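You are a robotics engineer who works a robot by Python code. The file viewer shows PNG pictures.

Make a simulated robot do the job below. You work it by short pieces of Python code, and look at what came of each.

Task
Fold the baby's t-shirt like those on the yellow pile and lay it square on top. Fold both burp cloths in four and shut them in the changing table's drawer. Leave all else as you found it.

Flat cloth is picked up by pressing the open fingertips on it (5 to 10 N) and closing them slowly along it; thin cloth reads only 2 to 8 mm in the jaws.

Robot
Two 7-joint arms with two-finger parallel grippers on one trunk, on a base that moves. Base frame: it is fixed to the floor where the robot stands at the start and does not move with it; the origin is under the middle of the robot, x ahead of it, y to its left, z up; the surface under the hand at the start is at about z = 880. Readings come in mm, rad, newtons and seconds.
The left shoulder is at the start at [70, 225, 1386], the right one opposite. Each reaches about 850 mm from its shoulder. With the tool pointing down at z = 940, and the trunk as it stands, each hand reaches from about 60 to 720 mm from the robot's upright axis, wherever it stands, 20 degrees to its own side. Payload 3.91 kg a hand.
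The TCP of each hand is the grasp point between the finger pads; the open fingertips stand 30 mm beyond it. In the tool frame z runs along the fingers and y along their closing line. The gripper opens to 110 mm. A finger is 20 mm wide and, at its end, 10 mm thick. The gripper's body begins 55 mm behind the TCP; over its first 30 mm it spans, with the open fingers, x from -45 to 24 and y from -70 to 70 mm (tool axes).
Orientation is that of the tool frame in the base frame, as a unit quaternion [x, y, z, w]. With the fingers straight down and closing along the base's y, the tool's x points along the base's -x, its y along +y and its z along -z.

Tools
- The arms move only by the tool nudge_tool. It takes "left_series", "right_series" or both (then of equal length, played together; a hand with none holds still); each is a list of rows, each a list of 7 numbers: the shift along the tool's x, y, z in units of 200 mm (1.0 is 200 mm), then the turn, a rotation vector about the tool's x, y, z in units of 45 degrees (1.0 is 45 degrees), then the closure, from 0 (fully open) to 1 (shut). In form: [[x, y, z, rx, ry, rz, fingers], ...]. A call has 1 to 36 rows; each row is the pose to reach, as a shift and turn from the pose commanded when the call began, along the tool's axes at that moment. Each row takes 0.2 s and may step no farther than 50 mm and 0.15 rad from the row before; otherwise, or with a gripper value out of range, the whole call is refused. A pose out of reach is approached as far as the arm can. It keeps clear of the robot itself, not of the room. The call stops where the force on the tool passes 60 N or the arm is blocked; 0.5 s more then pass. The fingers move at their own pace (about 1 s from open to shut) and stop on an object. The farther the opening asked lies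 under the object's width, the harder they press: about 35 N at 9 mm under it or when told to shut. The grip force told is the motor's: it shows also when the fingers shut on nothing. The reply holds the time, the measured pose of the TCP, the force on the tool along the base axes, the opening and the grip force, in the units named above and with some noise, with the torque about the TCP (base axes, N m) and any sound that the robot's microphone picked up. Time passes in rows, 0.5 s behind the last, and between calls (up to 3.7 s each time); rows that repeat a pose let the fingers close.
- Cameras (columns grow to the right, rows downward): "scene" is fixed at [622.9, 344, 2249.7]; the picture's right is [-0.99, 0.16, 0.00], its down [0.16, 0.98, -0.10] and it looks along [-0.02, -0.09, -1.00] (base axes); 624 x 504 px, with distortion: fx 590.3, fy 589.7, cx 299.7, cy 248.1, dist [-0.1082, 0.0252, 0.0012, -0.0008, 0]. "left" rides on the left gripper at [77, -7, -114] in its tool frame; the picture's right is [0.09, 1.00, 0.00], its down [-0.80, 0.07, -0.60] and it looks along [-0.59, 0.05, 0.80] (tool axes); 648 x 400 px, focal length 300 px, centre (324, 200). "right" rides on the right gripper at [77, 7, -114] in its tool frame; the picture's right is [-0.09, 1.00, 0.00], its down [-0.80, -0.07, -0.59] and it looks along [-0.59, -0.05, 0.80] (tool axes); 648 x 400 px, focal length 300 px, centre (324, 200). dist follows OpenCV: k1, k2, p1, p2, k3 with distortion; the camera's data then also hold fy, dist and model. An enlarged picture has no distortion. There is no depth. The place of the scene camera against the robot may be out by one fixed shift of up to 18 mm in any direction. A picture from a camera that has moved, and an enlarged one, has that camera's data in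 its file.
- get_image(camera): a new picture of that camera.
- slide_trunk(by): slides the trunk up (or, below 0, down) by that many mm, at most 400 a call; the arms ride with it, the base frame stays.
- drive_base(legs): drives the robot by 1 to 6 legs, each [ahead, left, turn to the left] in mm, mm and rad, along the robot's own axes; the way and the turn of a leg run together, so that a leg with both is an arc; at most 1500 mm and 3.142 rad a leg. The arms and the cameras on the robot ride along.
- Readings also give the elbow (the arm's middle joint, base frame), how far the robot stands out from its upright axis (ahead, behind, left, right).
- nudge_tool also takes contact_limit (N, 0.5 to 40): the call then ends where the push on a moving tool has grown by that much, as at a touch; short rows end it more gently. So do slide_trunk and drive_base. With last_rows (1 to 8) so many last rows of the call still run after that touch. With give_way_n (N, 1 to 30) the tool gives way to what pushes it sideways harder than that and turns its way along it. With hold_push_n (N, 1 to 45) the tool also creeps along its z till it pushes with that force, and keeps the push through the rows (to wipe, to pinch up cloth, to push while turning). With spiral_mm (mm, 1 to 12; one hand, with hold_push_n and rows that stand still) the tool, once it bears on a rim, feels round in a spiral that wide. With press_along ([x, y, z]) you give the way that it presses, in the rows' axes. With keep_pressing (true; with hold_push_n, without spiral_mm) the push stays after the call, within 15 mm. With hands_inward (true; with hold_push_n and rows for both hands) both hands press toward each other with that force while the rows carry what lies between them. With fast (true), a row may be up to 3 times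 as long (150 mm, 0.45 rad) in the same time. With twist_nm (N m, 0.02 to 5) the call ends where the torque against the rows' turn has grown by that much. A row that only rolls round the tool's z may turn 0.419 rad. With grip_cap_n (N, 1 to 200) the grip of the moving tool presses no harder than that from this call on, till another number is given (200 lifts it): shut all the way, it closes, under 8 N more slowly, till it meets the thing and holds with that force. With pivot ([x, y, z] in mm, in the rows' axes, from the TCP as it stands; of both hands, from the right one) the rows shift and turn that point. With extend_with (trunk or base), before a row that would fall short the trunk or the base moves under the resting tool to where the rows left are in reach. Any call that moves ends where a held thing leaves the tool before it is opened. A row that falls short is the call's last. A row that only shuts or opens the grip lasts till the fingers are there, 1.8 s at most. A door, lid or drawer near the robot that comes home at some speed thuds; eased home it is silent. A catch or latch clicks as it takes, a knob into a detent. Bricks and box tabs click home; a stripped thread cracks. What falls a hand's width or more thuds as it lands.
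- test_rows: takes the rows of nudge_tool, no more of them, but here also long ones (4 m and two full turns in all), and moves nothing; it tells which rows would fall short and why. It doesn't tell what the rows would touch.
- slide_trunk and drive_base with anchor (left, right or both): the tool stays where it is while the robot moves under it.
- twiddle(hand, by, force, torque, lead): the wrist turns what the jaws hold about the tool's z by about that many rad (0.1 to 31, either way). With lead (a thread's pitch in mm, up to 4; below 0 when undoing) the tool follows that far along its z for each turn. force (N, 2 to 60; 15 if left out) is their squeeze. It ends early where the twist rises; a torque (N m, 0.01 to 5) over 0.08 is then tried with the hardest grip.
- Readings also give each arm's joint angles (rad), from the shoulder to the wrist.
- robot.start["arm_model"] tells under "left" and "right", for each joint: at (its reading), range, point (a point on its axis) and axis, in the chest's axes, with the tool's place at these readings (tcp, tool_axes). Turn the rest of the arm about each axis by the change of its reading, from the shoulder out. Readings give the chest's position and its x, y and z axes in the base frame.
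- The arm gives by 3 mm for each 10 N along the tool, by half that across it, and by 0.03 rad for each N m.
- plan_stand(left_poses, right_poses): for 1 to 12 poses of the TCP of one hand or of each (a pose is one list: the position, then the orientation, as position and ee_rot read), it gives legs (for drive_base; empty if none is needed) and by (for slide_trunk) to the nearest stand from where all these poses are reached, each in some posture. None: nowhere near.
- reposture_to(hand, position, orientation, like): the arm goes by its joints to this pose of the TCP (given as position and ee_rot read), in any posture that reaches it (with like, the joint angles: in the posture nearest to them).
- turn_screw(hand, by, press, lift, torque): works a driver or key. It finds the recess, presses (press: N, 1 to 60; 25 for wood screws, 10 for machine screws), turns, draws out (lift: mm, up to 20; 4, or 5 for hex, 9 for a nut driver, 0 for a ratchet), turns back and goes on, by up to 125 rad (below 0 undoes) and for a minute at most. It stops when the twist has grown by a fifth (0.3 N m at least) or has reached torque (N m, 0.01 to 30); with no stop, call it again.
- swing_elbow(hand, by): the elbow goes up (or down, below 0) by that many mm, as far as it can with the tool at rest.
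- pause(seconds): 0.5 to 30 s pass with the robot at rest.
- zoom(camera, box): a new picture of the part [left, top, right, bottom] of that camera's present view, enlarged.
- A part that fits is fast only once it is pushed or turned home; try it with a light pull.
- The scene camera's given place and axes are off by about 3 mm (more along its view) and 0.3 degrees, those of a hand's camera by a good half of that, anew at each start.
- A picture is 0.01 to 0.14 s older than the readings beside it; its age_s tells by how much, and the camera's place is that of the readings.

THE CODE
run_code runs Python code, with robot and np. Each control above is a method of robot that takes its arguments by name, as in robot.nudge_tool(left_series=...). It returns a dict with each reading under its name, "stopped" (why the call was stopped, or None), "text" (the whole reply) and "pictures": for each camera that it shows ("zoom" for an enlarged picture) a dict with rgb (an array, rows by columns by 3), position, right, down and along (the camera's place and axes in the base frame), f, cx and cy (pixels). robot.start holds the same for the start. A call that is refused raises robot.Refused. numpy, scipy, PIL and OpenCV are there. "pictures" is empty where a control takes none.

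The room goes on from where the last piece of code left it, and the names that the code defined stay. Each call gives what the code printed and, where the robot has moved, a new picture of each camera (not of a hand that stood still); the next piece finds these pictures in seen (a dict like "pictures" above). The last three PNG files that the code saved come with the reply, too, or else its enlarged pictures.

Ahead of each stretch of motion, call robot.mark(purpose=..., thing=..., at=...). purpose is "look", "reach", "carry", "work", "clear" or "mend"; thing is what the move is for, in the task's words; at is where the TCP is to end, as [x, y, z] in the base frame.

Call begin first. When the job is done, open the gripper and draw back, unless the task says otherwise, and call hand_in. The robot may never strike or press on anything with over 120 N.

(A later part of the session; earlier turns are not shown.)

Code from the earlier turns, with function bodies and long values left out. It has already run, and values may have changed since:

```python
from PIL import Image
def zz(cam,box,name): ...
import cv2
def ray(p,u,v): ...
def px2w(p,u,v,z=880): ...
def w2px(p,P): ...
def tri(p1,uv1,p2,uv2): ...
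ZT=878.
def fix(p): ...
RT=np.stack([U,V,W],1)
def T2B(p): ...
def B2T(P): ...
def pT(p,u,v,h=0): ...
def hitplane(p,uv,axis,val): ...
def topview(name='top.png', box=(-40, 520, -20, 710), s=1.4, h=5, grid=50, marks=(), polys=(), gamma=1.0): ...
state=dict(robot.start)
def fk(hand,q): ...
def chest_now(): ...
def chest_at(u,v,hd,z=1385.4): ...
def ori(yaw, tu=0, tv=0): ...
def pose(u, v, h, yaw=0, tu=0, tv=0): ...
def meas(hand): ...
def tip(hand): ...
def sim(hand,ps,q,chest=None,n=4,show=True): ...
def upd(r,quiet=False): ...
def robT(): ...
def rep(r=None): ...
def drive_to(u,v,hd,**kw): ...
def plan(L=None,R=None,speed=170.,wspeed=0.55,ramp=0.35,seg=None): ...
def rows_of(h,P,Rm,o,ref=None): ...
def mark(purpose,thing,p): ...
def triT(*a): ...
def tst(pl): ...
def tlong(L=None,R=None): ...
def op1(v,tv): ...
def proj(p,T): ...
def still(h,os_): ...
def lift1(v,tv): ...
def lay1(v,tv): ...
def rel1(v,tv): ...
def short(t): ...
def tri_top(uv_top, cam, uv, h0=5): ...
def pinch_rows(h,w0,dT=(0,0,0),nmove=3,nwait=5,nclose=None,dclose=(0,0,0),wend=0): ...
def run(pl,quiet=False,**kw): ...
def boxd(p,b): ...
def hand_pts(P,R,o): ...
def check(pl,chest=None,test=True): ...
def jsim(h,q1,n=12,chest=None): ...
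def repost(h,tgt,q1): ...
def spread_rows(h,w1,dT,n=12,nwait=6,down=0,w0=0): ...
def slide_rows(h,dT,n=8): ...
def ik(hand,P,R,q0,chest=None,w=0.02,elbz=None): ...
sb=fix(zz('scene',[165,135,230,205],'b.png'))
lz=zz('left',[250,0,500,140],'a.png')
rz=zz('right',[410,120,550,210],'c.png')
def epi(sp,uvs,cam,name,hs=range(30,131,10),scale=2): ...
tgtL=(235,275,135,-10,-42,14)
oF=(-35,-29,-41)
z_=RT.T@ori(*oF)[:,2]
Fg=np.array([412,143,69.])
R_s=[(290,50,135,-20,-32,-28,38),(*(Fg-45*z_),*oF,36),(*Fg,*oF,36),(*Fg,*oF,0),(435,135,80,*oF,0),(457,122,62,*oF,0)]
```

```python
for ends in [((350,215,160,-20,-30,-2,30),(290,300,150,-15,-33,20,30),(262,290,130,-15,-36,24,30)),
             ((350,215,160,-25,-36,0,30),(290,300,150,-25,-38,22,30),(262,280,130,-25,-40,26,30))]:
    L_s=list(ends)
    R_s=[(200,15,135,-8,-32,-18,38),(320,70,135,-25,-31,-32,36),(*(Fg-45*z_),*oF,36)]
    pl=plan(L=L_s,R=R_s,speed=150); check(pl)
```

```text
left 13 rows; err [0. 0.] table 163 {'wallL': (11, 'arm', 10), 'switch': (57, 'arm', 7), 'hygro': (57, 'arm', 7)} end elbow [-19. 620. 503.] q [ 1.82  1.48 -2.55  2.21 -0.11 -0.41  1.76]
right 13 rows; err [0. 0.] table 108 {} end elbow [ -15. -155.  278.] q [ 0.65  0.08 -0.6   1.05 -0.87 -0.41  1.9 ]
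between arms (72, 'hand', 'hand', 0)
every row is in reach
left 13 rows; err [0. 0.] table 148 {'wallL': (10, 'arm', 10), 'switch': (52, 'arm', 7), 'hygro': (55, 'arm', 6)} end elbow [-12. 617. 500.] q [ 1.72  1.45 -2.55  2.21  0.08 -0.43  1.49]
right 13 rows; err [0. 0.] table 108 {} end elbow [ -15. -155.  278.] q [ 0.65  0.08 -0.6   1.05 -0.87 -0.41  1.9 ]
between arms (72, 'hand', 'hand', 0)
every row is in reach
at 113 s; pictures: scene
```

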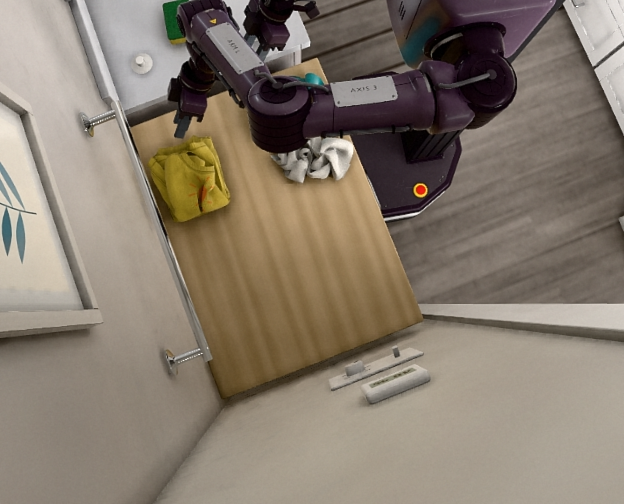

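```python
L_s=[(335,170,160,-18,-43,-10,30),(285,225,150,-15,-50,-2,30),(268,232,138,-15,-52,0,30)]
R_s=[(190,12,135,-8,-32,-16,38),(320,70,135,-25,-31,-32,36),(*(Fg-45*z_),*oF,36)]
pl=plan(L=L_s,R=R_s,speed=140); ok=check(pl)
```

```text
left 13 rows; err [0.1 0.1] table 145 {} end elbow [159. 453. 516.] q [ 1.66  0.64 -2.34  2.18 -0.95 -1.23  2.93]
right 13 rows; err [0. 0.] table 108 {} end elbow [ -15. -155.  278.] q [ 0.65  0.08 -0.59  1.05 -0.87 -0.42  1.9 ]
between arms (66, 'wrist', 'hand', 2)
every row is in reach
at 113 s; pictures: scene
```

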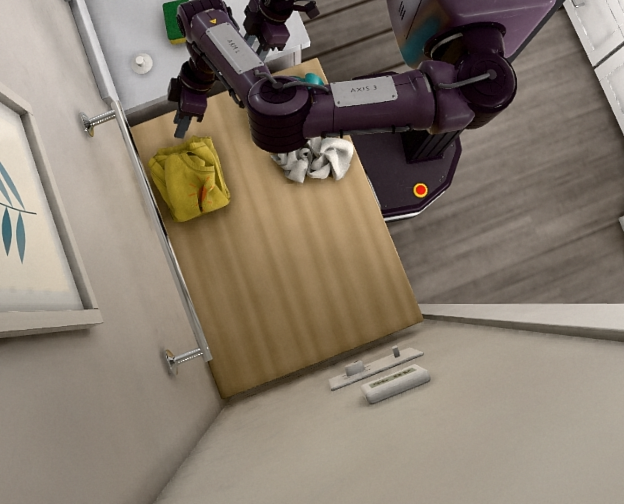

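```python
L_s=[(335,170,160,-22,-43,-10,30),(285,225,150,-25,-50,-2,30),(268,232,138,-28,-52,0,30)]
pl=plan(L=L_s,R=R_s,speed=140)
if check(pl):
    mark('mend',"baby's t-shirt",(*Fg,*oF))
    r=run(pl)
    a=zz('right',[200,30,480,220],'a.png'); b=zz('left',[150,20,450,220],'b.png')
```

```text
left 13 rows; err [0. 0.] table 151 {} end elbow [172. 412. 538.] q [ 1.74  0.49 -2.44  2.17 -1.05 -1.17  2.95]
right 13 rows; err [0. 0.] table 108 {} end elbow [ -15. -155.  278.] q [ 0.65  0.08 -0.59  1.05 -0.87 -0.42  1.9 ]
between arms (65, 'wrist', 'hand', 2)
every row is in reach
  > left joints allow a turn about the tool's z of: [6.109, -3.84]
  > right joints allow a turn about the tool's z of: [1.571, -6.283]
  > stops so far: 1
left tip [268.2 231.6 136.9] yaw -41 tu -52 tv -0 open 30.0 grip 0.1 F [-1.1 -1.5 -2.2] elb [148. 474. 497.] q [ 1.58  0.71 -2.24  2.18 -0.95 -1.27  2.6 ]
right tip [392.1 116.   97.5] yaw -35 tu -35 tv -44 open 36.7 grip 0.1 F [ 0.2  0.6 -1.3] elb [ -20. -154.  277.] q [ 0.64  0.09 -0.6   1.07 -0.87 -0.42  1.91]
t 116.7 robot [-231.3  132.   -10.9] chest z 1385.9
{'position': array([ 724.5, -103. , 1072. ]), 'right': array([0.33, 0.55, 0.76]), 'down': array([ 0.53, -0.78,  0.33]), 'along': array([ 0.78,  0.3 , -0.55]), 'f': 630.9, 'cx': 290.3, 'cy': 357.9, 'age_s': 0.11} (400, 648, 3)
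{'position': array([ 533.2,   48.8, 1046.9]), 'right': array([0.05, 0.95, 0.31]), 'down': array([ 0.05, -0.31,  0.95]), 'along': array([ 1.  , -0.03, -0.07]), 'f': 599.4, 'cx': 372.0, 'cy': 360.0, 'age_s': 0.094} (400, 648, 3)
at 117 s; pictures: scene, right, left, a.png, b.png
```

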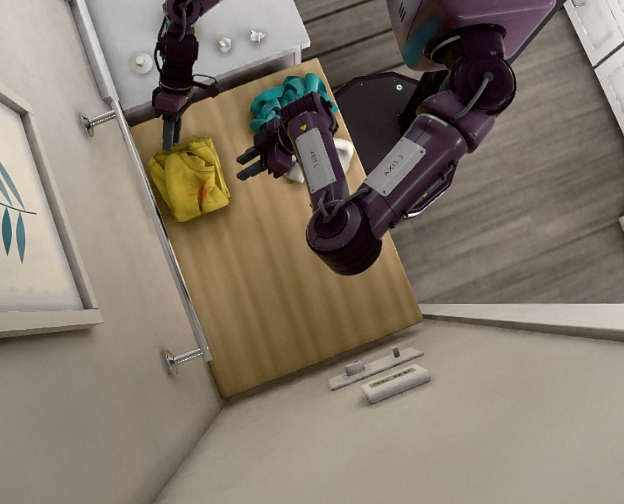

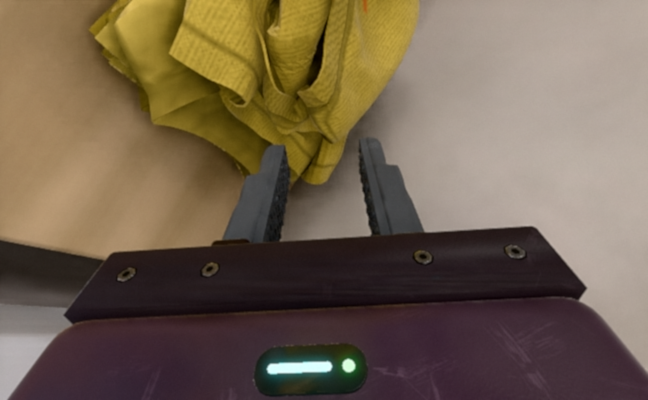

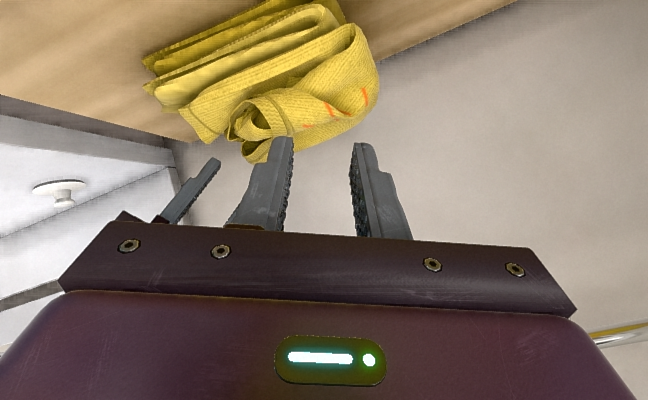

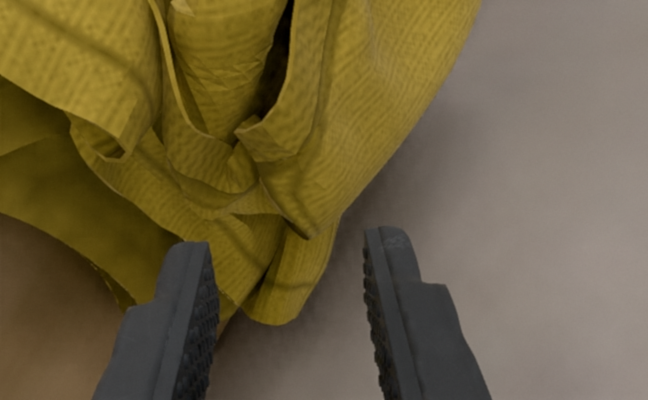

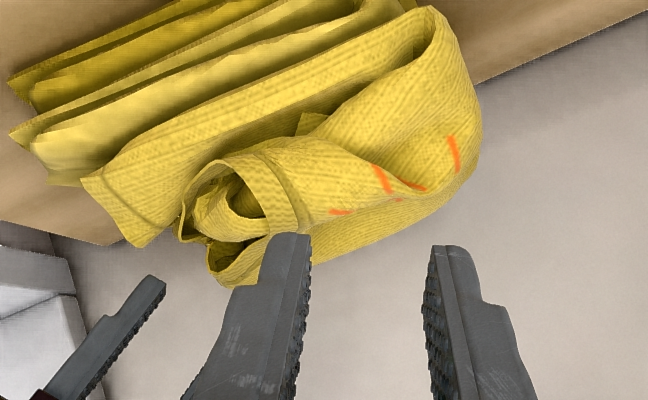

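```python
print('corner',triT(a,(308,238),lz,(205,283)),'collar pt',triT(a,(236,131),lz,(200,155)),'seam',triT(a,(260,178),lz,(194,212)))
def fingers(p6,o):
    P,R=pose(*p6); out=[]
    for s in(-1,1):
        out.append([P+R@np.array([x,s*(o/2+t),z]) for x,t,z in[(10,0,30),(-10,0,30),(-10,10,30),(10,10,30)]])
    return out
def overlay(cam,items,name,scale=1):
    im=np.array(Image.fromarray(cam['rgb']).resize((int(cam['rgb'].shape[1]*scale),int(cam['rgb'].shape[0]*scale)),Image.LANCZOS)).copy()
    for (p6,o),col in zip(items,[(255,0,0),(0,0,255),(255,0,255)]):
        for f in fingers(p6,o): cv2.polylines(im,[(w2px(cam,f)*scale).round().astype(np.int32)],True,col,1)
    Image.fromarray(im).save(name)
overlay(a,[((*Fg,*oF),36)],'a.png',1.5)
overlay(sb,[((*Fg,*oF),36)],'b.png',1.2)
```

```text
corner (array([410.3, 132.5,  83.2]), np.float64(0.0)) collar pt (array([371.7, 138.8,  75.5]), np.float64(1.5)) seam (array([380.1, 132.1,  83.5]), np.float64(0.1))
at 117 s; pictures: a.png, b.png
```

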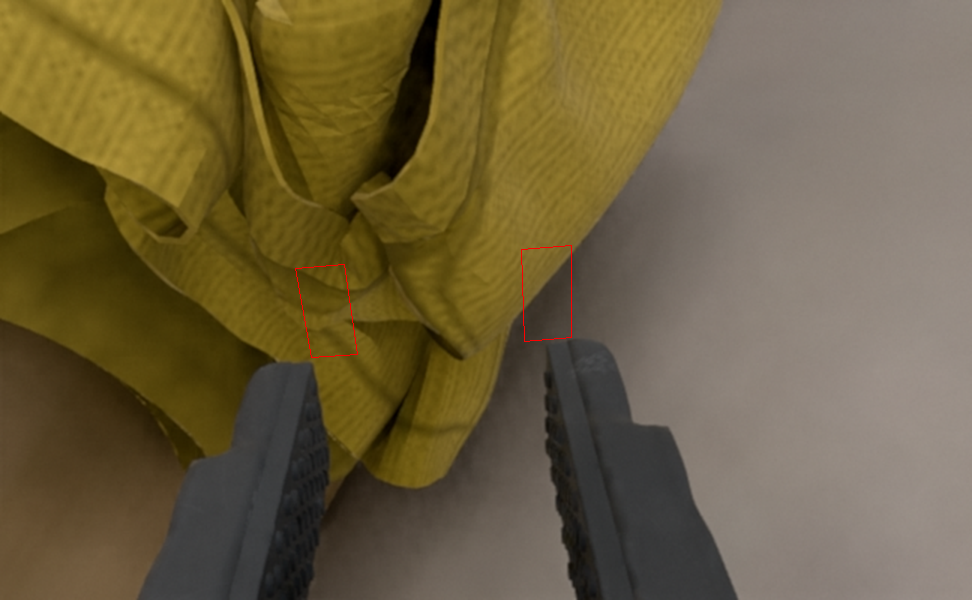

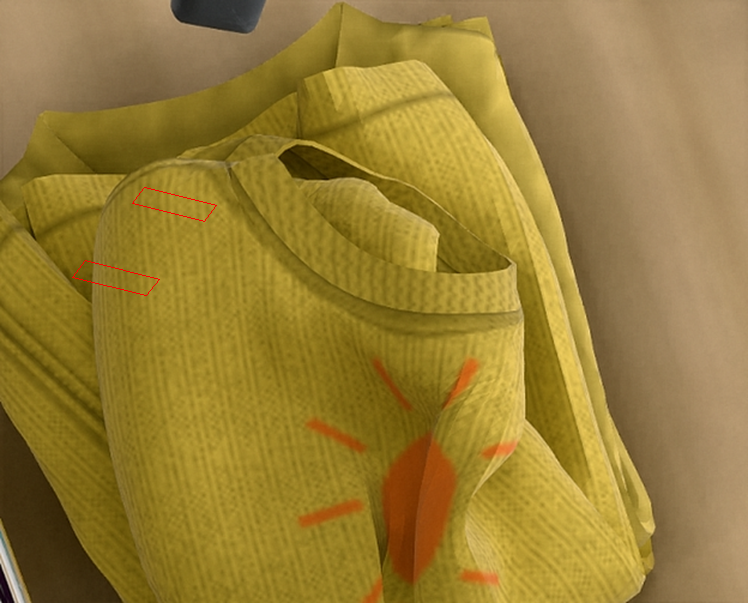

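```python
Fg=np.array([414,146,72.])
pl=plan(R=[(*(Fg-20*z_),*oF,42),(*Fg,*oF,42),(*Fg,*oF,0),(*Fg,*oF,0)],speed=60,seg=[None,None,1.0,.2],ramp=.2)
if check(pl):
    mark('mend',"baby's t-shirt",(*Fg,*oF))
    r=run(pl)
    a=zz('right',[200,30,480,220],'a.png')
    t=topview('top.png',box=(260,500,40,360),s=3,h=60)
```

```text
right 11 rows; err [0. 0.] table 82 {} end elbow [  10. -122.  295.] q [ 0.73 -0.03 -0.64  0.79 -0.77 -0.34  1.8 ]
between arms (86, 'hand', 'hand', 2)
every row is in reach
  > right joints allow a turn about the tool's z of: [1.222, -6.283]
  > stops so far: 1
left tip [268.2 231.8 136.9] yaw -41 tu -52 tv -0 open 30.0 grip 0.0 F [-1.1 -1.5 -2.2] elb [148. 474. 497.] q [ 1.58  0.71 -2.24  2.18 -0.95 -1.27  2.6 ]
right tip [414.1 146.7  73. ] yaw -35 tu -34 tv -44 open 4.9 grip 4.0 F [0.3 0.5 0.6] elb [   5. -122.  295.] q [ 0.73 -0.03 -0.64  0.81 -0.78 -0.35  1.81]
t 124.8 robot [-231.3  132.   -10.9] chest z 1385.9
{'position': array([ 740.5,  -68.8, 1048. ]), 'right': array([0.33, 0.55, 0.76]), 'down': array([ 0.53, -0.78,  0.33]), 'along': array([ 0.78,  0.3 , -0.55]), 'f': 630.9, 'cx': 290.3, 'cy': 357.9, 'age_s': 0.084} (400, 648, 3)
at 125 s; pictures: scene, right, a.png, top.png
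```

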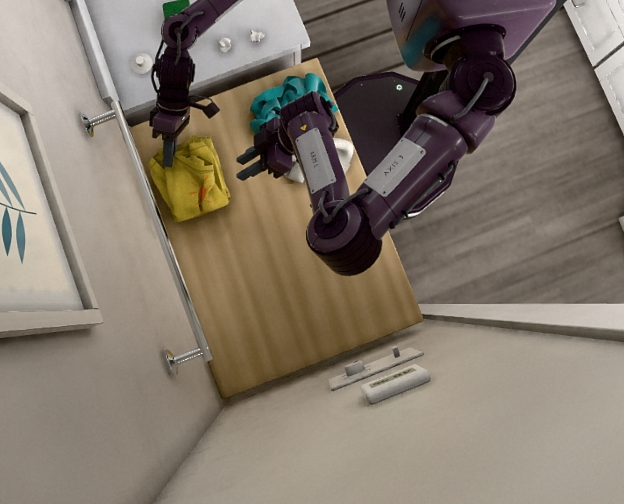

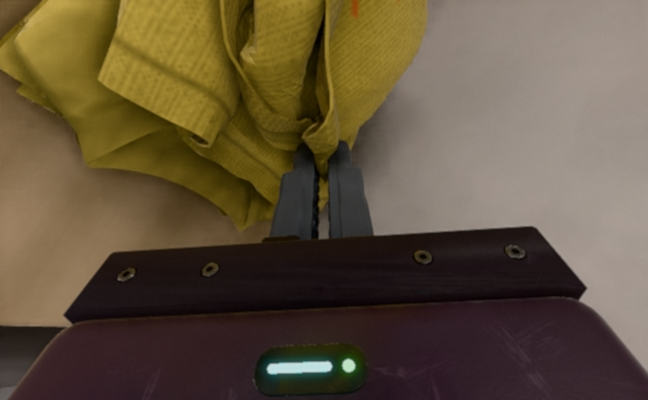

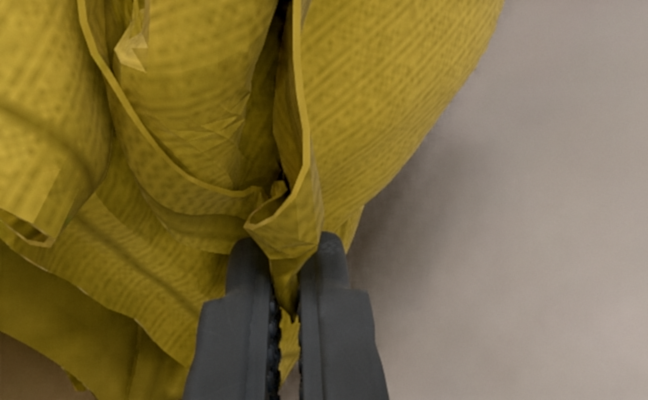

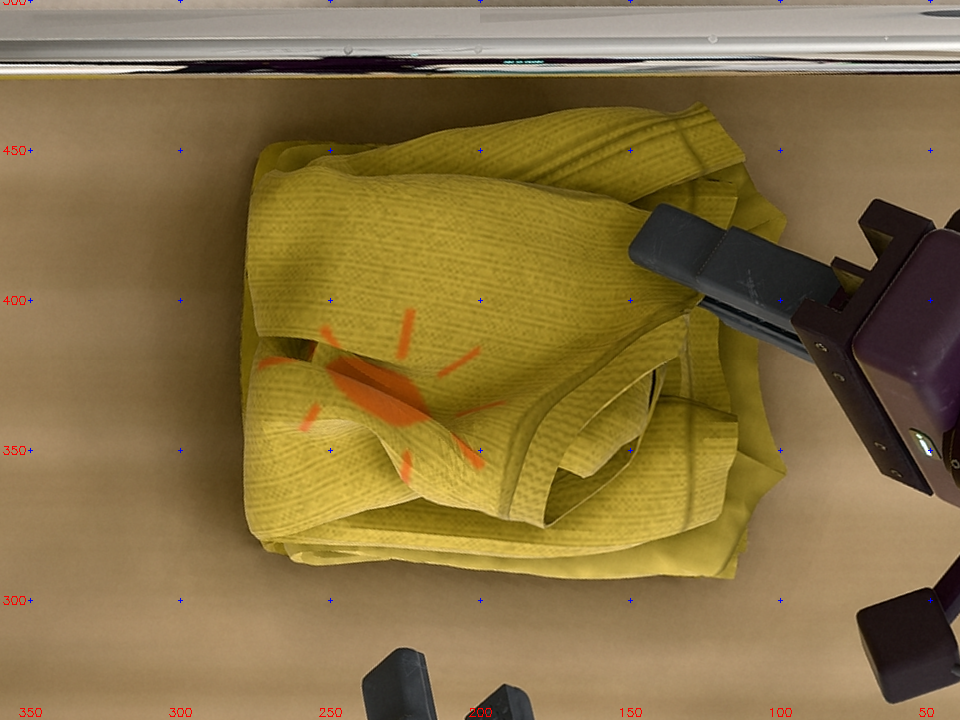

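```python
oG=(-35,-33,-38)
pl=plan(R=[(436,138,84,-35,-31,-40,0),(457,126,70,*oG,0)],speed=50,ramp=.3)
if check(pl):
    mark('mend',"baby's t-shirt",(457,126,70,*oG))
    r=run(pl)
    a=zz('left',[150,20,450,220],'a.png')
    t=topview('top.png',box=(260,500,40,360),s=3,h=60)
```

```text
right 7 rows; err [0. 0.] table 78 {'wallB': (36, 'hand', 6), 'vanity': (69, 'hand', 6)} end elbow [  37. -108.  325.] q [ 0.86 -0.1  -0.65  0.54 -0.69 -0.25  1.7 ]
between arms (87, 'hand', 'hand', 0)
every row is in reach
  > right joints allow a turn about the tool's z of: [1.571, -6.283]
  > stops so far: 1
left tip [268.2 231.9 136.8] yaw -41 tu -52 tv -0 open 30.0 grip 0.0 F [-1.1 -1.4 -2.1] elb [148. 474. 497.] q [ 1.58  0.71 -2.24  2.18 -0.95 -1.27  2.6 ]
right tip [456.4 126.2  70.2] yaw -37 tu -39 tv -42 open 4.8 grip 4.3 F [-0.   1.9  0.2] elb [  29. -112.  320.] q [ 0.84 -0.08 -0.64  0.59 -0.69 -0.27  1.7 ]
t 127.2 robot [-231.3  132.   -10.9] chest z 1385.9
{'position': array([ 533.1,   49.1, 1046.7]), 'right': array([0.05, 0.95, 0.31]), 'down': array([ 0.05, -0.31,  0.95]), 'along': array([ 1.  , -0.03, -0.06]), 'f': 599.4, 'cx': 372.0, 'cy': 360.0, 'age_s': 0.077} (400, 648, 3)
at 127 s; pictures: scene, right, a.png, top.png
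```

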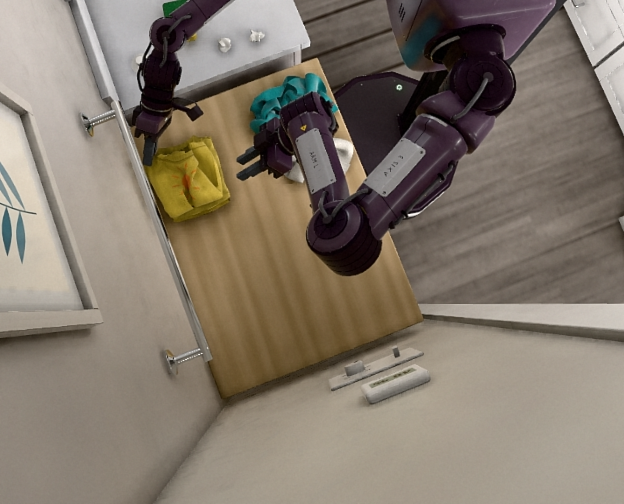

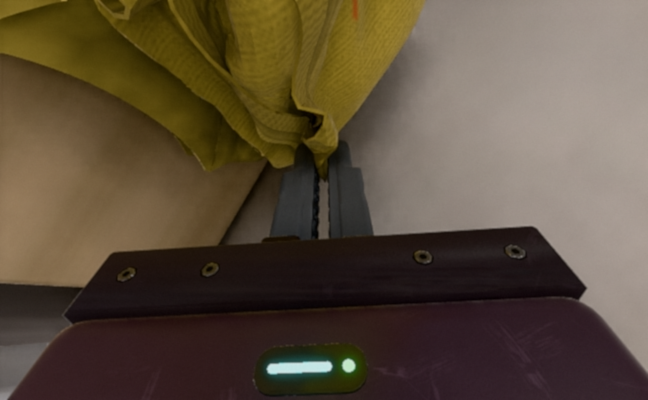

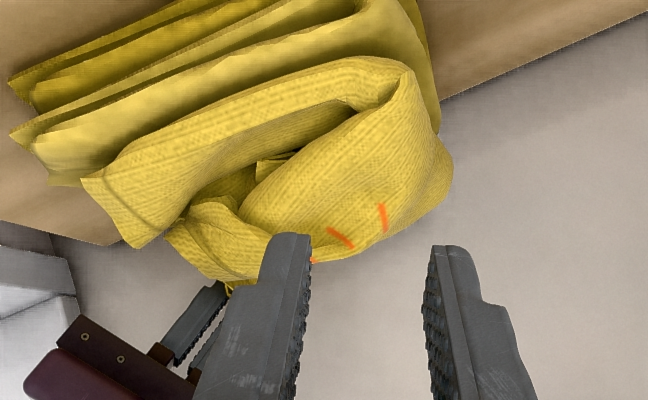

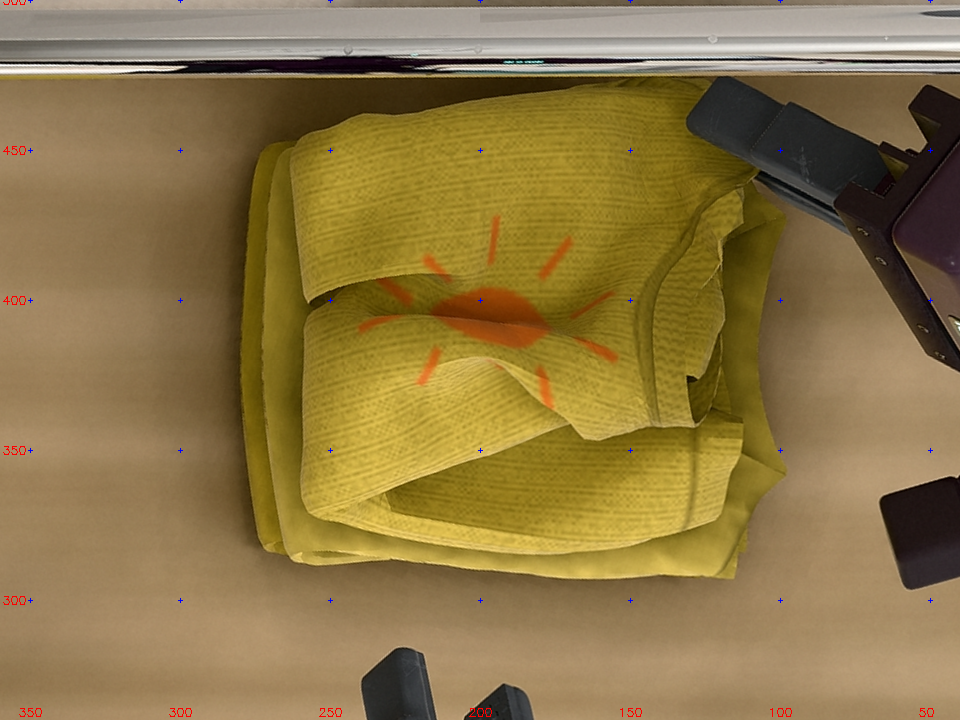

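```python
S=fix(seen['scene'])
lz=zz('left',[220,30,400,160],'c.png')
def topuv(u,v,h=60): return tuple(w2px(S,T2B([u,v,h]))[0])
epi(S,[topuv(357,172),topuv(345,205),topuv(353,165),topuv(358,130),topuv(381,200),topuv(330,170)],lz,'a.png',hs=range(30,121,10))
rz=zz('right',[150,0,430,190],'b.png')
```

```text
{'position': array([ 533.1,   49.1, 1046.7]), 'right': array([0.05, 0.95, 0.31]), 'down': array([ 0.05, -0.31,  0.95]), 'along': array([ 1.  , -0.03, -0.06]), 'f': 922.1, 'cx': 367.1, 'cy': 523.1, 'age_s': 0.077} (400, 648, 3)
0 (255, 0, 0) [(np.float64(357.0), np.float64(172.0)), (np.float64(354.0), np.float64(183.0))]
1 (0, 0, 255) [(np.float64(345.0), np.float64(205.0)), (np.float64(342.0), np.float64(215.0))]
2 (0, 160, 0) [(np.float64(353.0), np.float64(165.0)), (np.float64(350.0), np.float64(177.0))]
3 (255, 0, 255) [(np.float64(358.0), np.float64(130.0)), (np.float64(355.0), np.float64(143.0))]
4 (0, 200, 200) [(np.float64(381.0), np.float64(200.0)), (np.float64(377.0), np.float64(211.0))]
5 (255, 255, 255) [(np.float64(330.0), np.float64(170.0)), (np.float64(328.0), np.float64(181.0))]
{'position': array([ 776.4,  -73. , 1038.1]), 'right': array([0.3 , 0.56, 0.77]), 'down': array([ 0.47, -0.79,  0.39]), 'along': array([ 0.83,  0.25, -0.5 ]), 'f': 630.9, 'cx': 395.6, 'cy': 421.1, 'age_s': 0.093} (400, 648, 3)
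at 127 s; pictures: c.png, a.png, b.png
```

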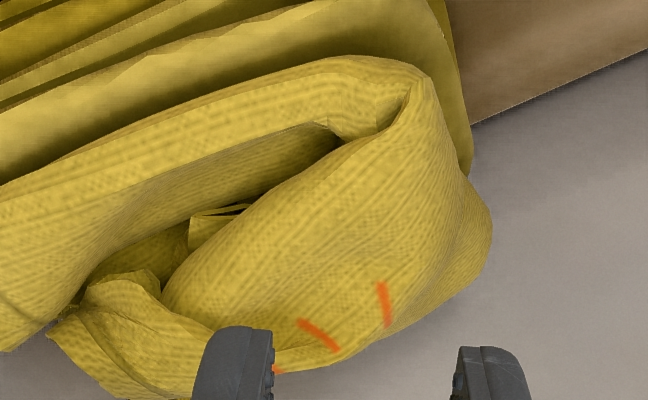

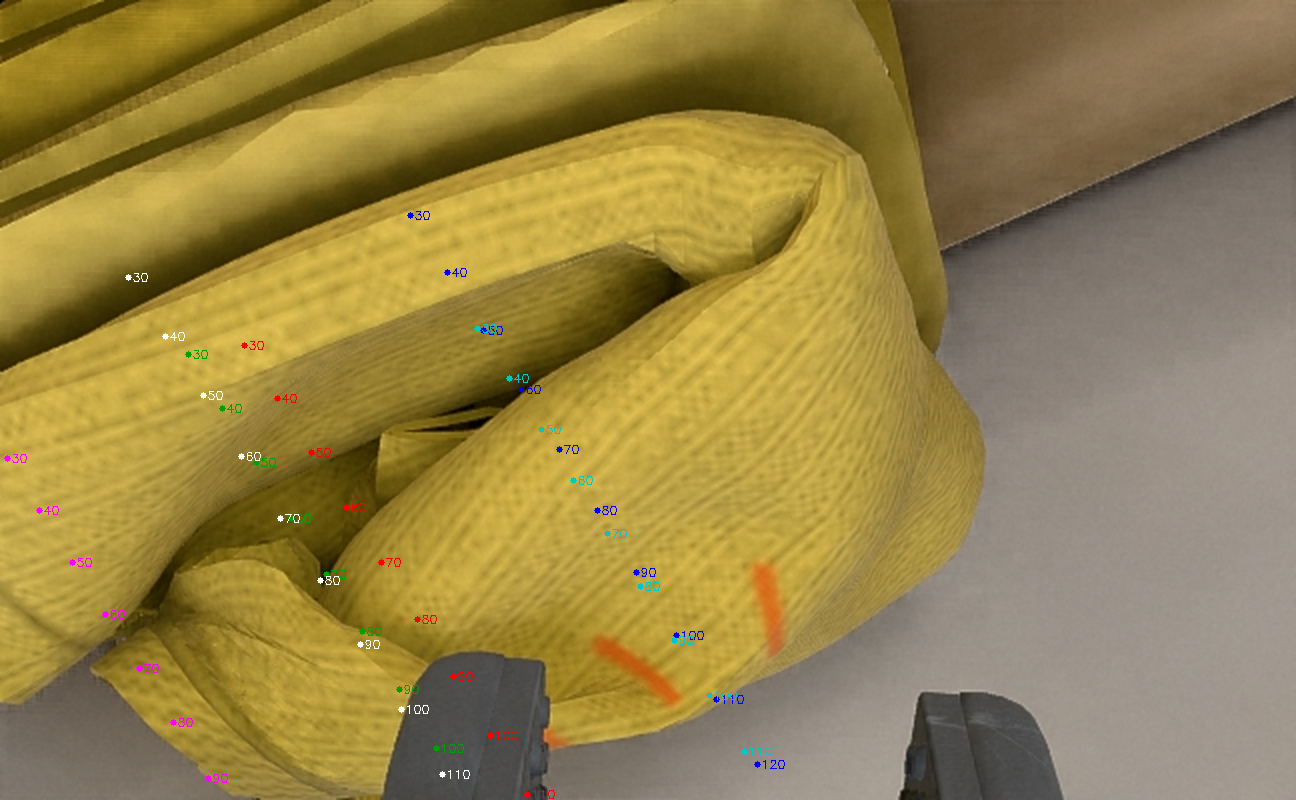

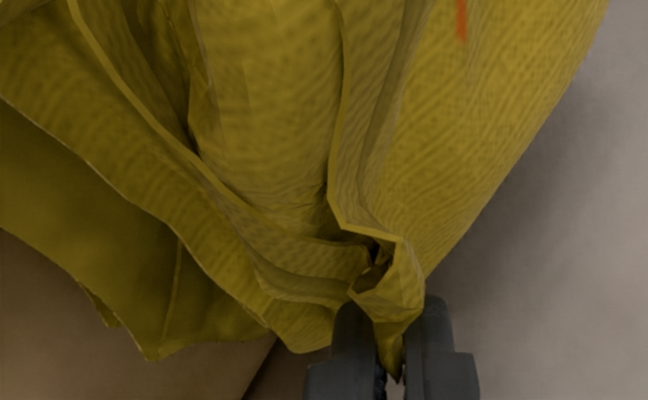

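```python
def oaz(az,tilt,side=-1): return (az+90*side,-tilt*np.cos(np.radians(az)),-tilt*np.sin(np.radians(az)))
oN=oaz(14,72); zN=RT.T@ori(*oN)[:,2]; Ng=np.array([366,190,77.])
L_s=[(280,200,120,*oaz(10,64),42),(*(Ng-55*zN),*oN,42)]
L_2=[(*Ng,*oN,42),(*Ng,*oN,0),(345,185,80,*oaz(5,72),0),(322,180,72,*oaz(-5,72),0)]
print(short(tlong(L=L_s+L_2)))
pl=plan(L=L_s,speed=100); check(pl)
check(plan(L=L_s+L_2,speed=100))
overlay(lz,[((*Ng,*oN),42)],'a.png',1.5)
```

```text
every row is in reach
left 14 rows; err [0. 0.] table 65 {} end elbow [134. 390. 349.] q [ 1.    0.4  -1.81  1.59 -1.15 -1.79  1.62]
between arms (48, 'hand', 'hand', 13)
every row is in reach
left 22 rows; err [2.3 1.2] table 43 {} end elbow [175. 308. 440.] q [ 1.4   0.12 -2.55  1.65 -1.08 -1.49  2.08]
between arms (32, 'hand', 'hand', 14)
every row is in reach
at 127 s; pictures: scene, a.png
```

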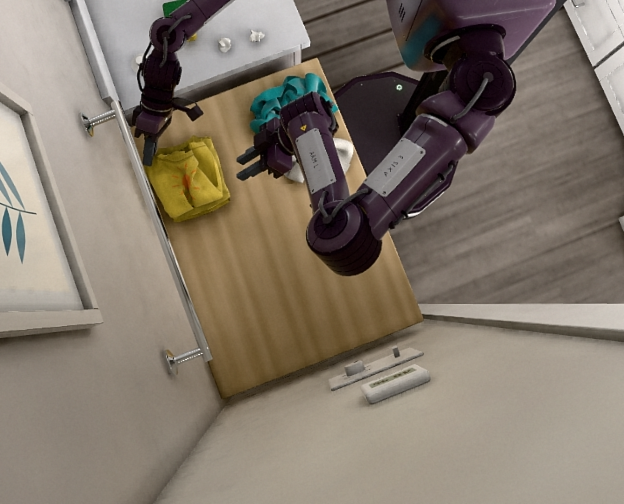

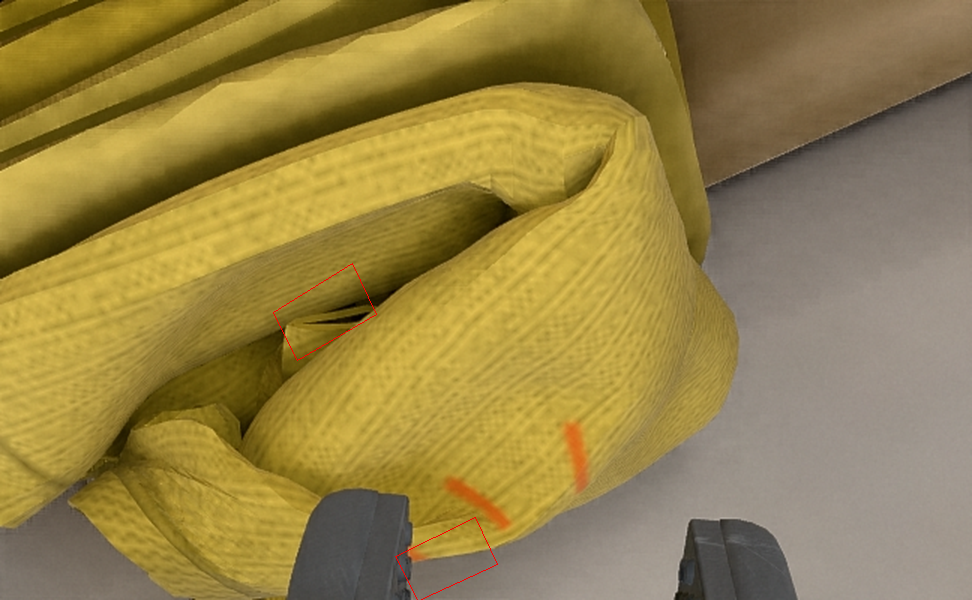

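```python
pl=plan(L=L_s+[(*Ng,*oN,42)],speed=100,seg=[None,None,1.0])
if check(pl):
    mark('mend',"baby's t-shirt",(*Ng,*oN))
    r=run(pl)
    a=zz('left',[200,30,480,220],'a.png')
    t=topview('top.png',box=(260,500,40,360),s=3,h=60)
```

```text
left 19 rows; err [0. 0.] table 48 {} end elbow [161. 356. 392.] q [ 1.2   0.29 -2.09  1.43 -1.06 -1.53  1.73]
between arms (31, 'hand', 'hand', 15)
every row is in reach
  > left joints allow a turn about the tool's z of: [5.411, -4.538]
  > stops so far: 1
left tip [365.9 188.5  77.6] yaw -76 tu -72 tv -36 open 41.9 grip 0.1 F [-0.3 -2.7 -0.1] elb [156. 359. 393.] q [ 1.2   0.3  -2.09  1.45 -1.04 -1.54  1.72]
right tip [456.  125.2  69.8] yaw -37 tu -39 tv -42 open 4.8 grip 4.5 F [-0.3  1.7 -0.5] elb [  28. -111.  319.] q [ 0.83 -0.08 -0.64  0.6  -0.68 -0.27  1.7 ]
t 131.9 robot [-231.3  132.   -10.9] chest z 1386.0
{'position': array([638.8,  38.5, 992.1]), 'right': array([0.24, 0.21, 0.95]), 'down': array([-0.15, -0.96,  0.25]), 'along': array([ 0.96, -0.21, -0.19]), 'f': 630.9, 'cx': 290.3, 'cy': 357.9, 'age_s': 0.108} (400, 648, 3)
at 132 s; pictures: scene, left, a.png, top.png
```

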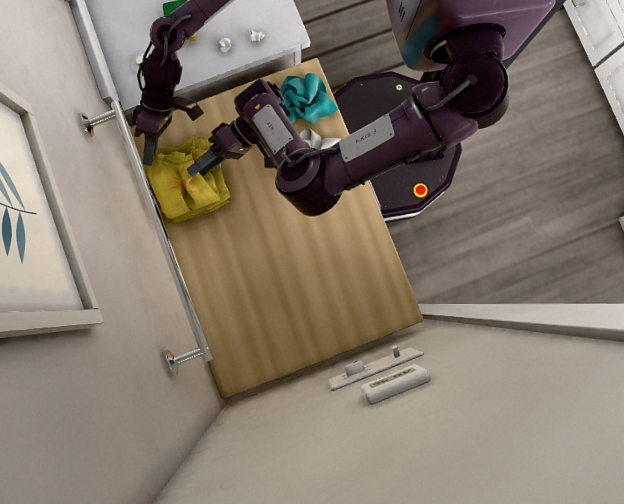

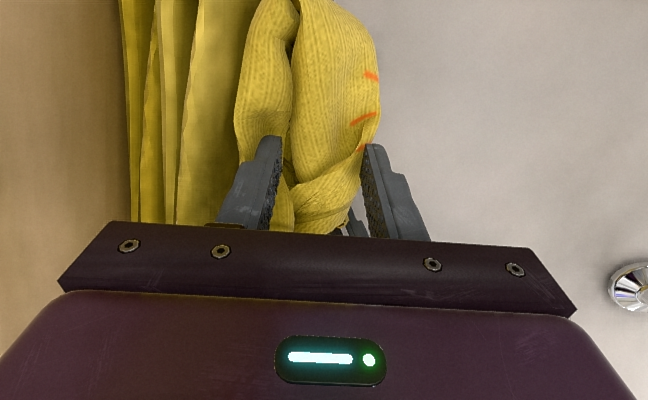

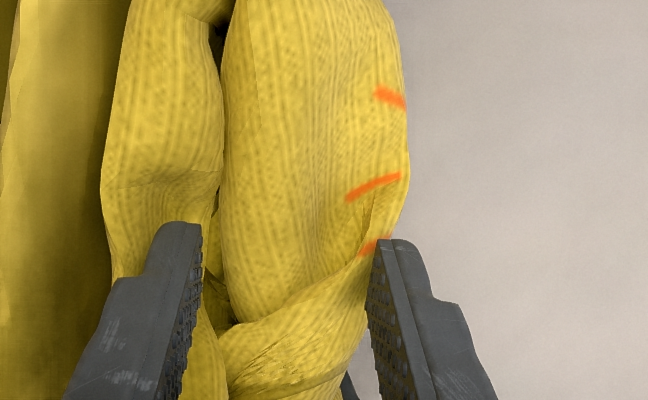

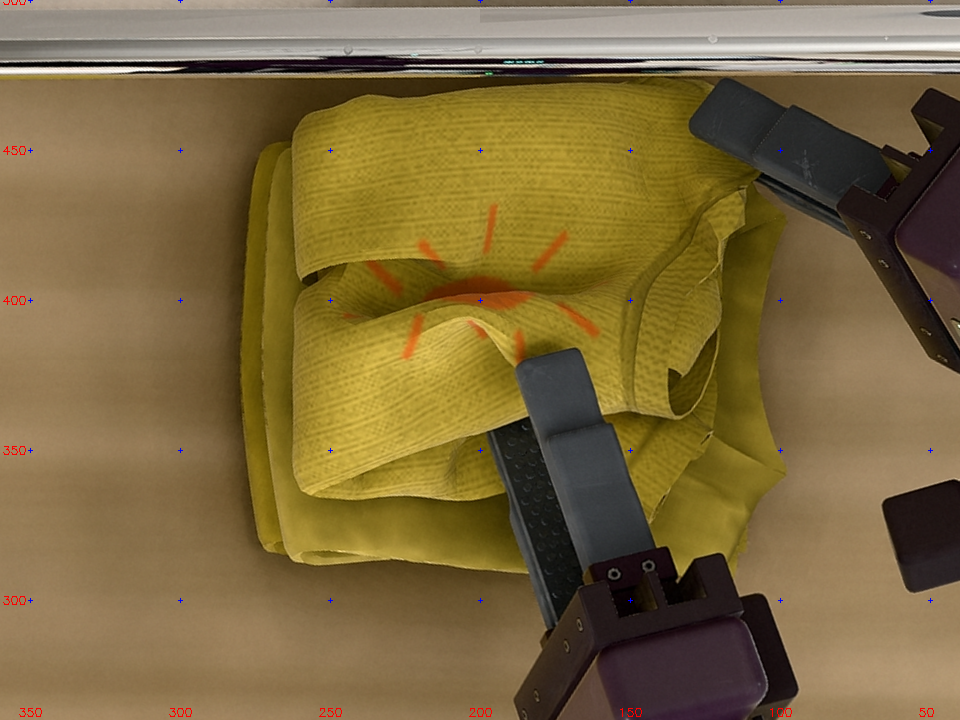

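```python
Ng2=np.array([379,203,83.])
pl=plan(L=[(361,193,85,*oN,44),(*Ng2,*oN,44),(*Ng2,*oN,0),(*Ng2,*oN,0)],speed=50,seg=[.4,.6,1.0,.2],ramp=.2)
if check(pl):
    mark('mend',"baby's t-shirt",(*Ng2,*oN))
    r=run(pl)
    a=zz('left',[200,30,480,220],'a.png')
    t=topview('top.png',box=(260,500,40,360),s=3,h=60)
```

```text
left 13 rows; err [0. 0.] table 51 {} end elbow [166. 361. 408.] q [ 1.26  0.31 -2.15  1.46 -1.02 -1.48  1.73]
between arms (31, 'hand', 'hand', 0)
every row is in reach
  > left joints allow a turn about the tool's z of: [5.411, -4.538]
  > stops so far: 1
left tip [379.2 203.8  82.8] yaw -76 tu -71 tv -37 open 5.0 grip 35.3 F [ 0.  -0.3 -1.4] elb [162. 366. 407.] q [ 1.25  0.32 -2.13  1.46 -1.02 -1.49  1.72]
right tip [456.2 125.5  69.7] yaw -37 tu -39 tv -42 open 4.8 grip 4.2 F [-0.3  1.4 -0.6] elb [  28. -111.  319.] q [ 0.83 -0.08 -0.64  0.6  -0.68 -0.27  1.7 ]
t 136.0 robot [-231.3  132.   -10.9] chest z 1386.0
{'position': array([649.1,  54.7, 998.7]), 'right': array([0.24, 0.21, 0.95]), 'down': array([-0.14, -0.96,  0.25]), 'along': array([ 0.96, -0.2 , -0.2 ]), 'f': 630.9, 'cx': 290.3, 'cy': 357.9, 'age_s': 0.077} (400, 648, 3)
at 136 s; pictures: scene, left, a.png, top.png
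```

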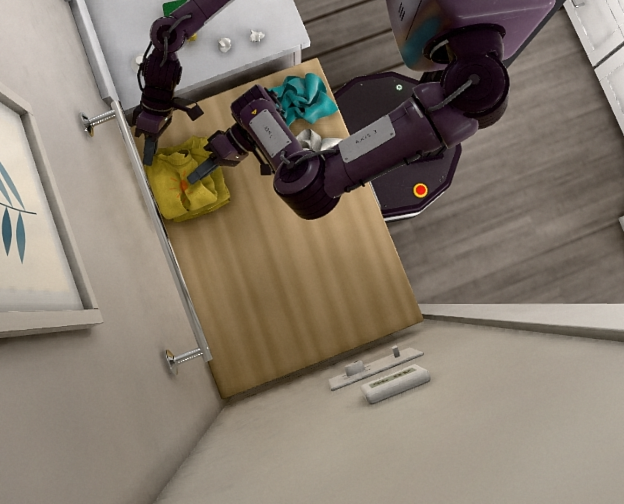

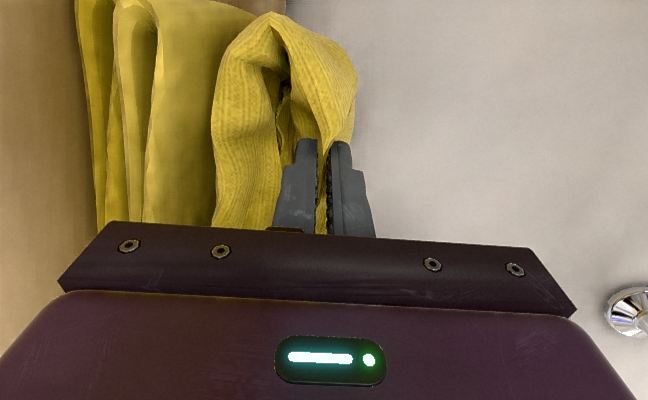

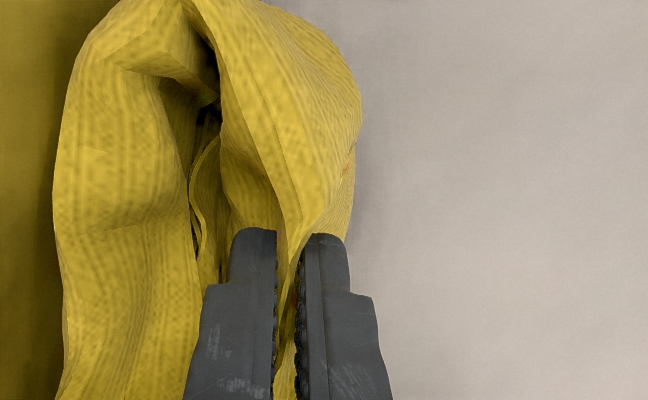

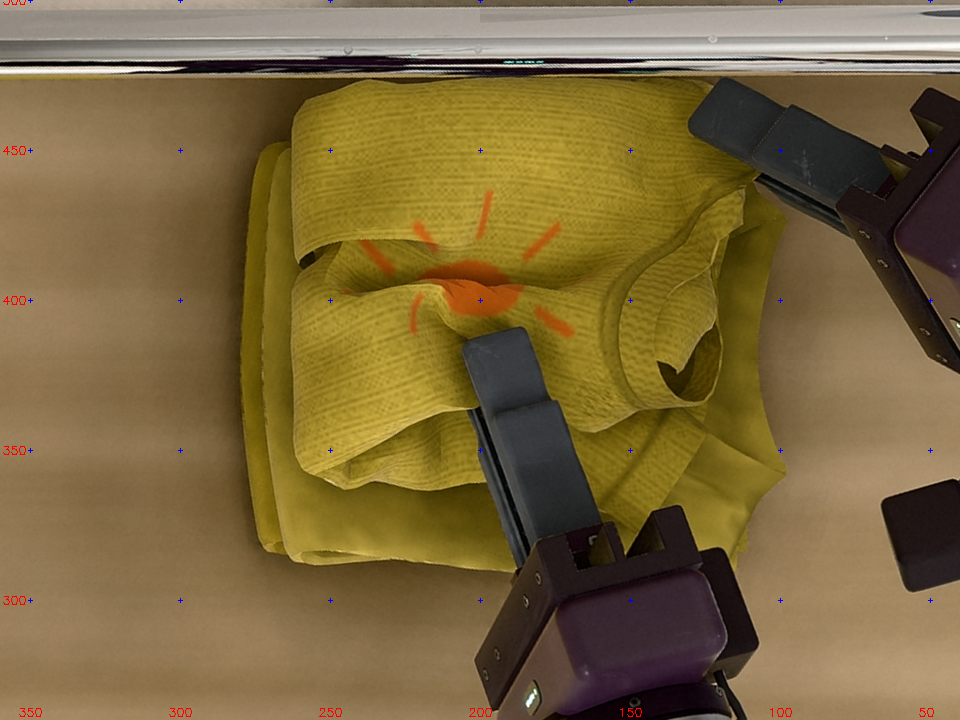

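```python
pl=plan(L=[(355,206,88,*oaz(6,72),0),(331,205,80,*oaz(-4,72),0)],R=[(452,124,74,*oG,0),(446,122,70,*oG,0)],speed=40,ramp=.3)
if check(pl):
    mark('mend',"baby's t-shirt",(331,205,80,*oaz(-4,72)))
    r=run(pl)
    a=zz('left',[200,30,480,220],'a.png')
    t=topview('top.png',box=(260,500,40,360),s=3,h=60)
```

```text
left 8 rows; err [4.5 2.3] table 51 {} end elbow [177. 320. 444.] q [ 1.41  0.17 -2.55  1.66 -1.18 -1.5   2.17]
right 8 rows; err [0. 0.] table 78 {'wallB': (38, 'hand', 0), 'vanity': (66, 'hand', 7)} end elbow [  23. -120.  309.] q [ 0.79 -0.05 -0.64  0.68 -0.7  -0.3   1.72]
between arms (39, 'hand', 'hand', 0)
every row is in reach
  > left joints allow a turn about the tool's z of: [2.618, -3.84]
  > right joints allow a turn about the tool's z of: [1.396, -6.283]
  > stops so far: 1
left tip [332.1 205.2  80.4] yaw -94 tu -72 tv 13 open 5.0 grip 35.1 F [ 3.4 -1.6 -1.2] elb [130. 431. 370.] q [ 1.08  0.52 -2.45  1.61  1.41 -1.14 -0.45]
right tip [445.  122.1  70.4] yaw -37 tu -38 tv -43 open 4.8 grip 3.8 F [-1.3  2.7 -0.1] elb [  17. -122.  309.] q [ 0.79 -0.04 -0.64  0.69 -0.71 -0.3   1.72]
t 139.9 robot [-231.3  132.   -10.9] chest z 1386.8
{'position': array([612.9,  96. , 994.6]), 'right': array([0.29, 0.12, 0.95]), 'down': array([-0.44, -0.87,  0.24]), 'along': array([ 0.85, -0.49, -0.2 ]), 'f': 630.9, 'cx': 290.3, 'cy': 357.9, 'age_s': 0.102} (400, 648, 3)
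at 140 s; pictures: scene, right, left, a.png, top.png
```

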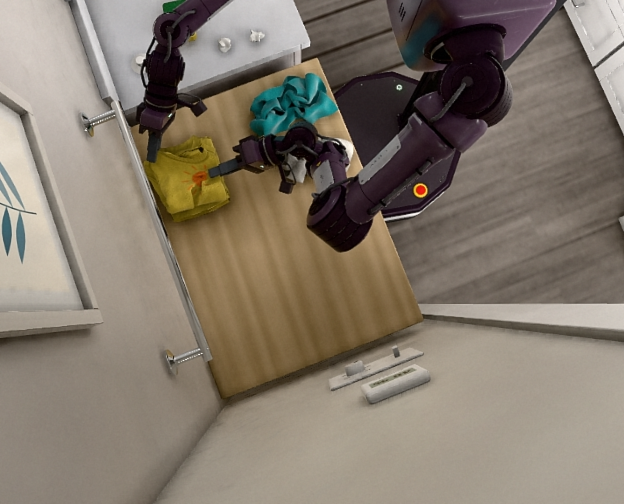

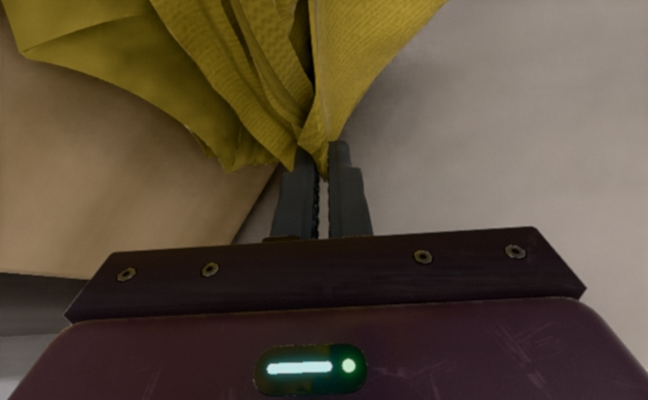

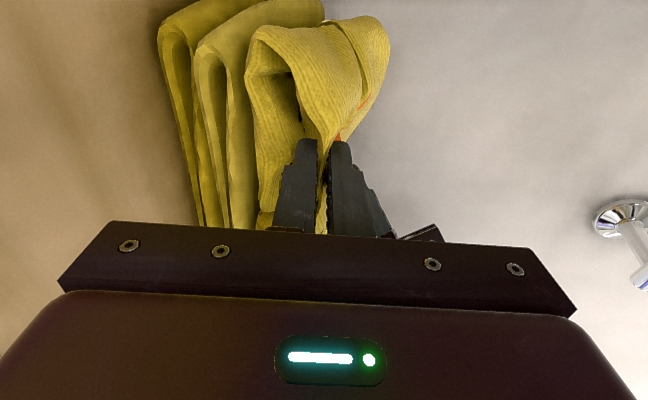

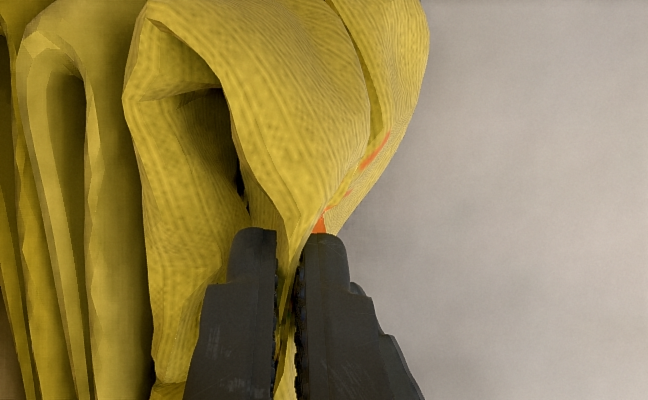

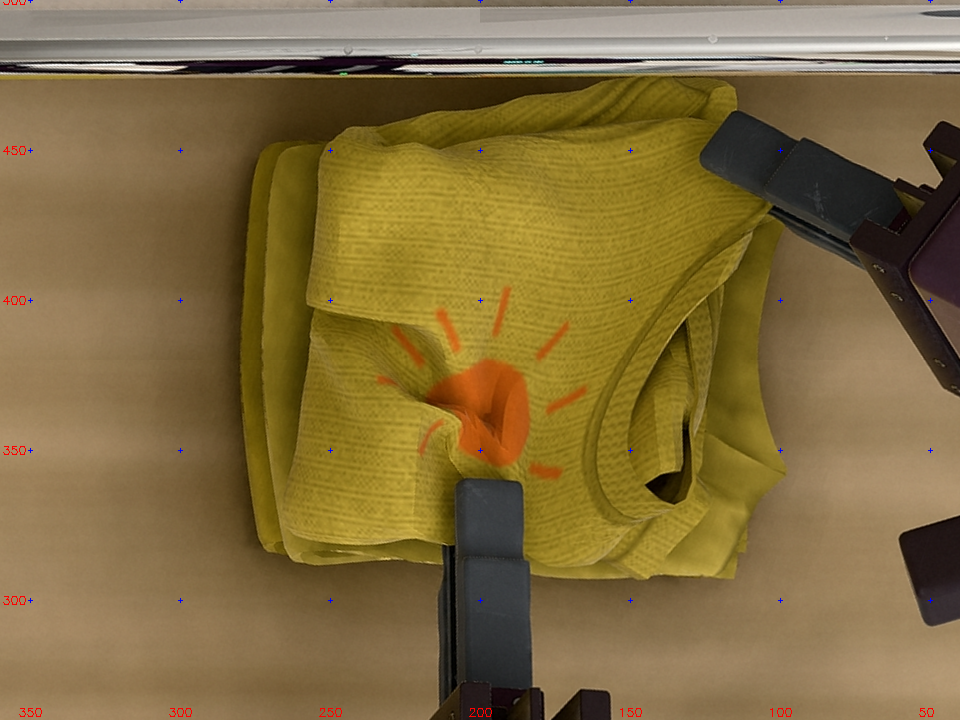

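```python
def armpts(h):
    C,CR=chest_now(); p,r,pts,_=fk(h,state[h+'_joint angles']); return np.array([B2T(C+CR@x) for x in pts])
print(armpts('left').round())
t=topview('top.png',box=(300,470,90,280),s=5,h=75,grid=20)
a=zz('right',[130,0,450,190],'a.png')
```

```text
[[-130.  270.  509.]
 [-117.  338.  509.]
 [ -41.  369.  472.]
 [ 133.  431.  369.]
 [  86.  283.  129.]
 [ 121.  219.  147.]
 [ 173.  216.  131.]]
{'position': array([ 766.9,  -80.6, 1038.7]), 'right': array([0.3 , 0.56, 0.77]), 'down': array([ 0.48, -0.78,  0.39]), 'along': array([ 0.82,  0.26, -0.51]), 'f': 606.9, 'cx': 392.9, 'cy': 405.0, 'age_s': 0.084} (400, 648, 3)
at 140 s; pictures: top.png, a.png
```

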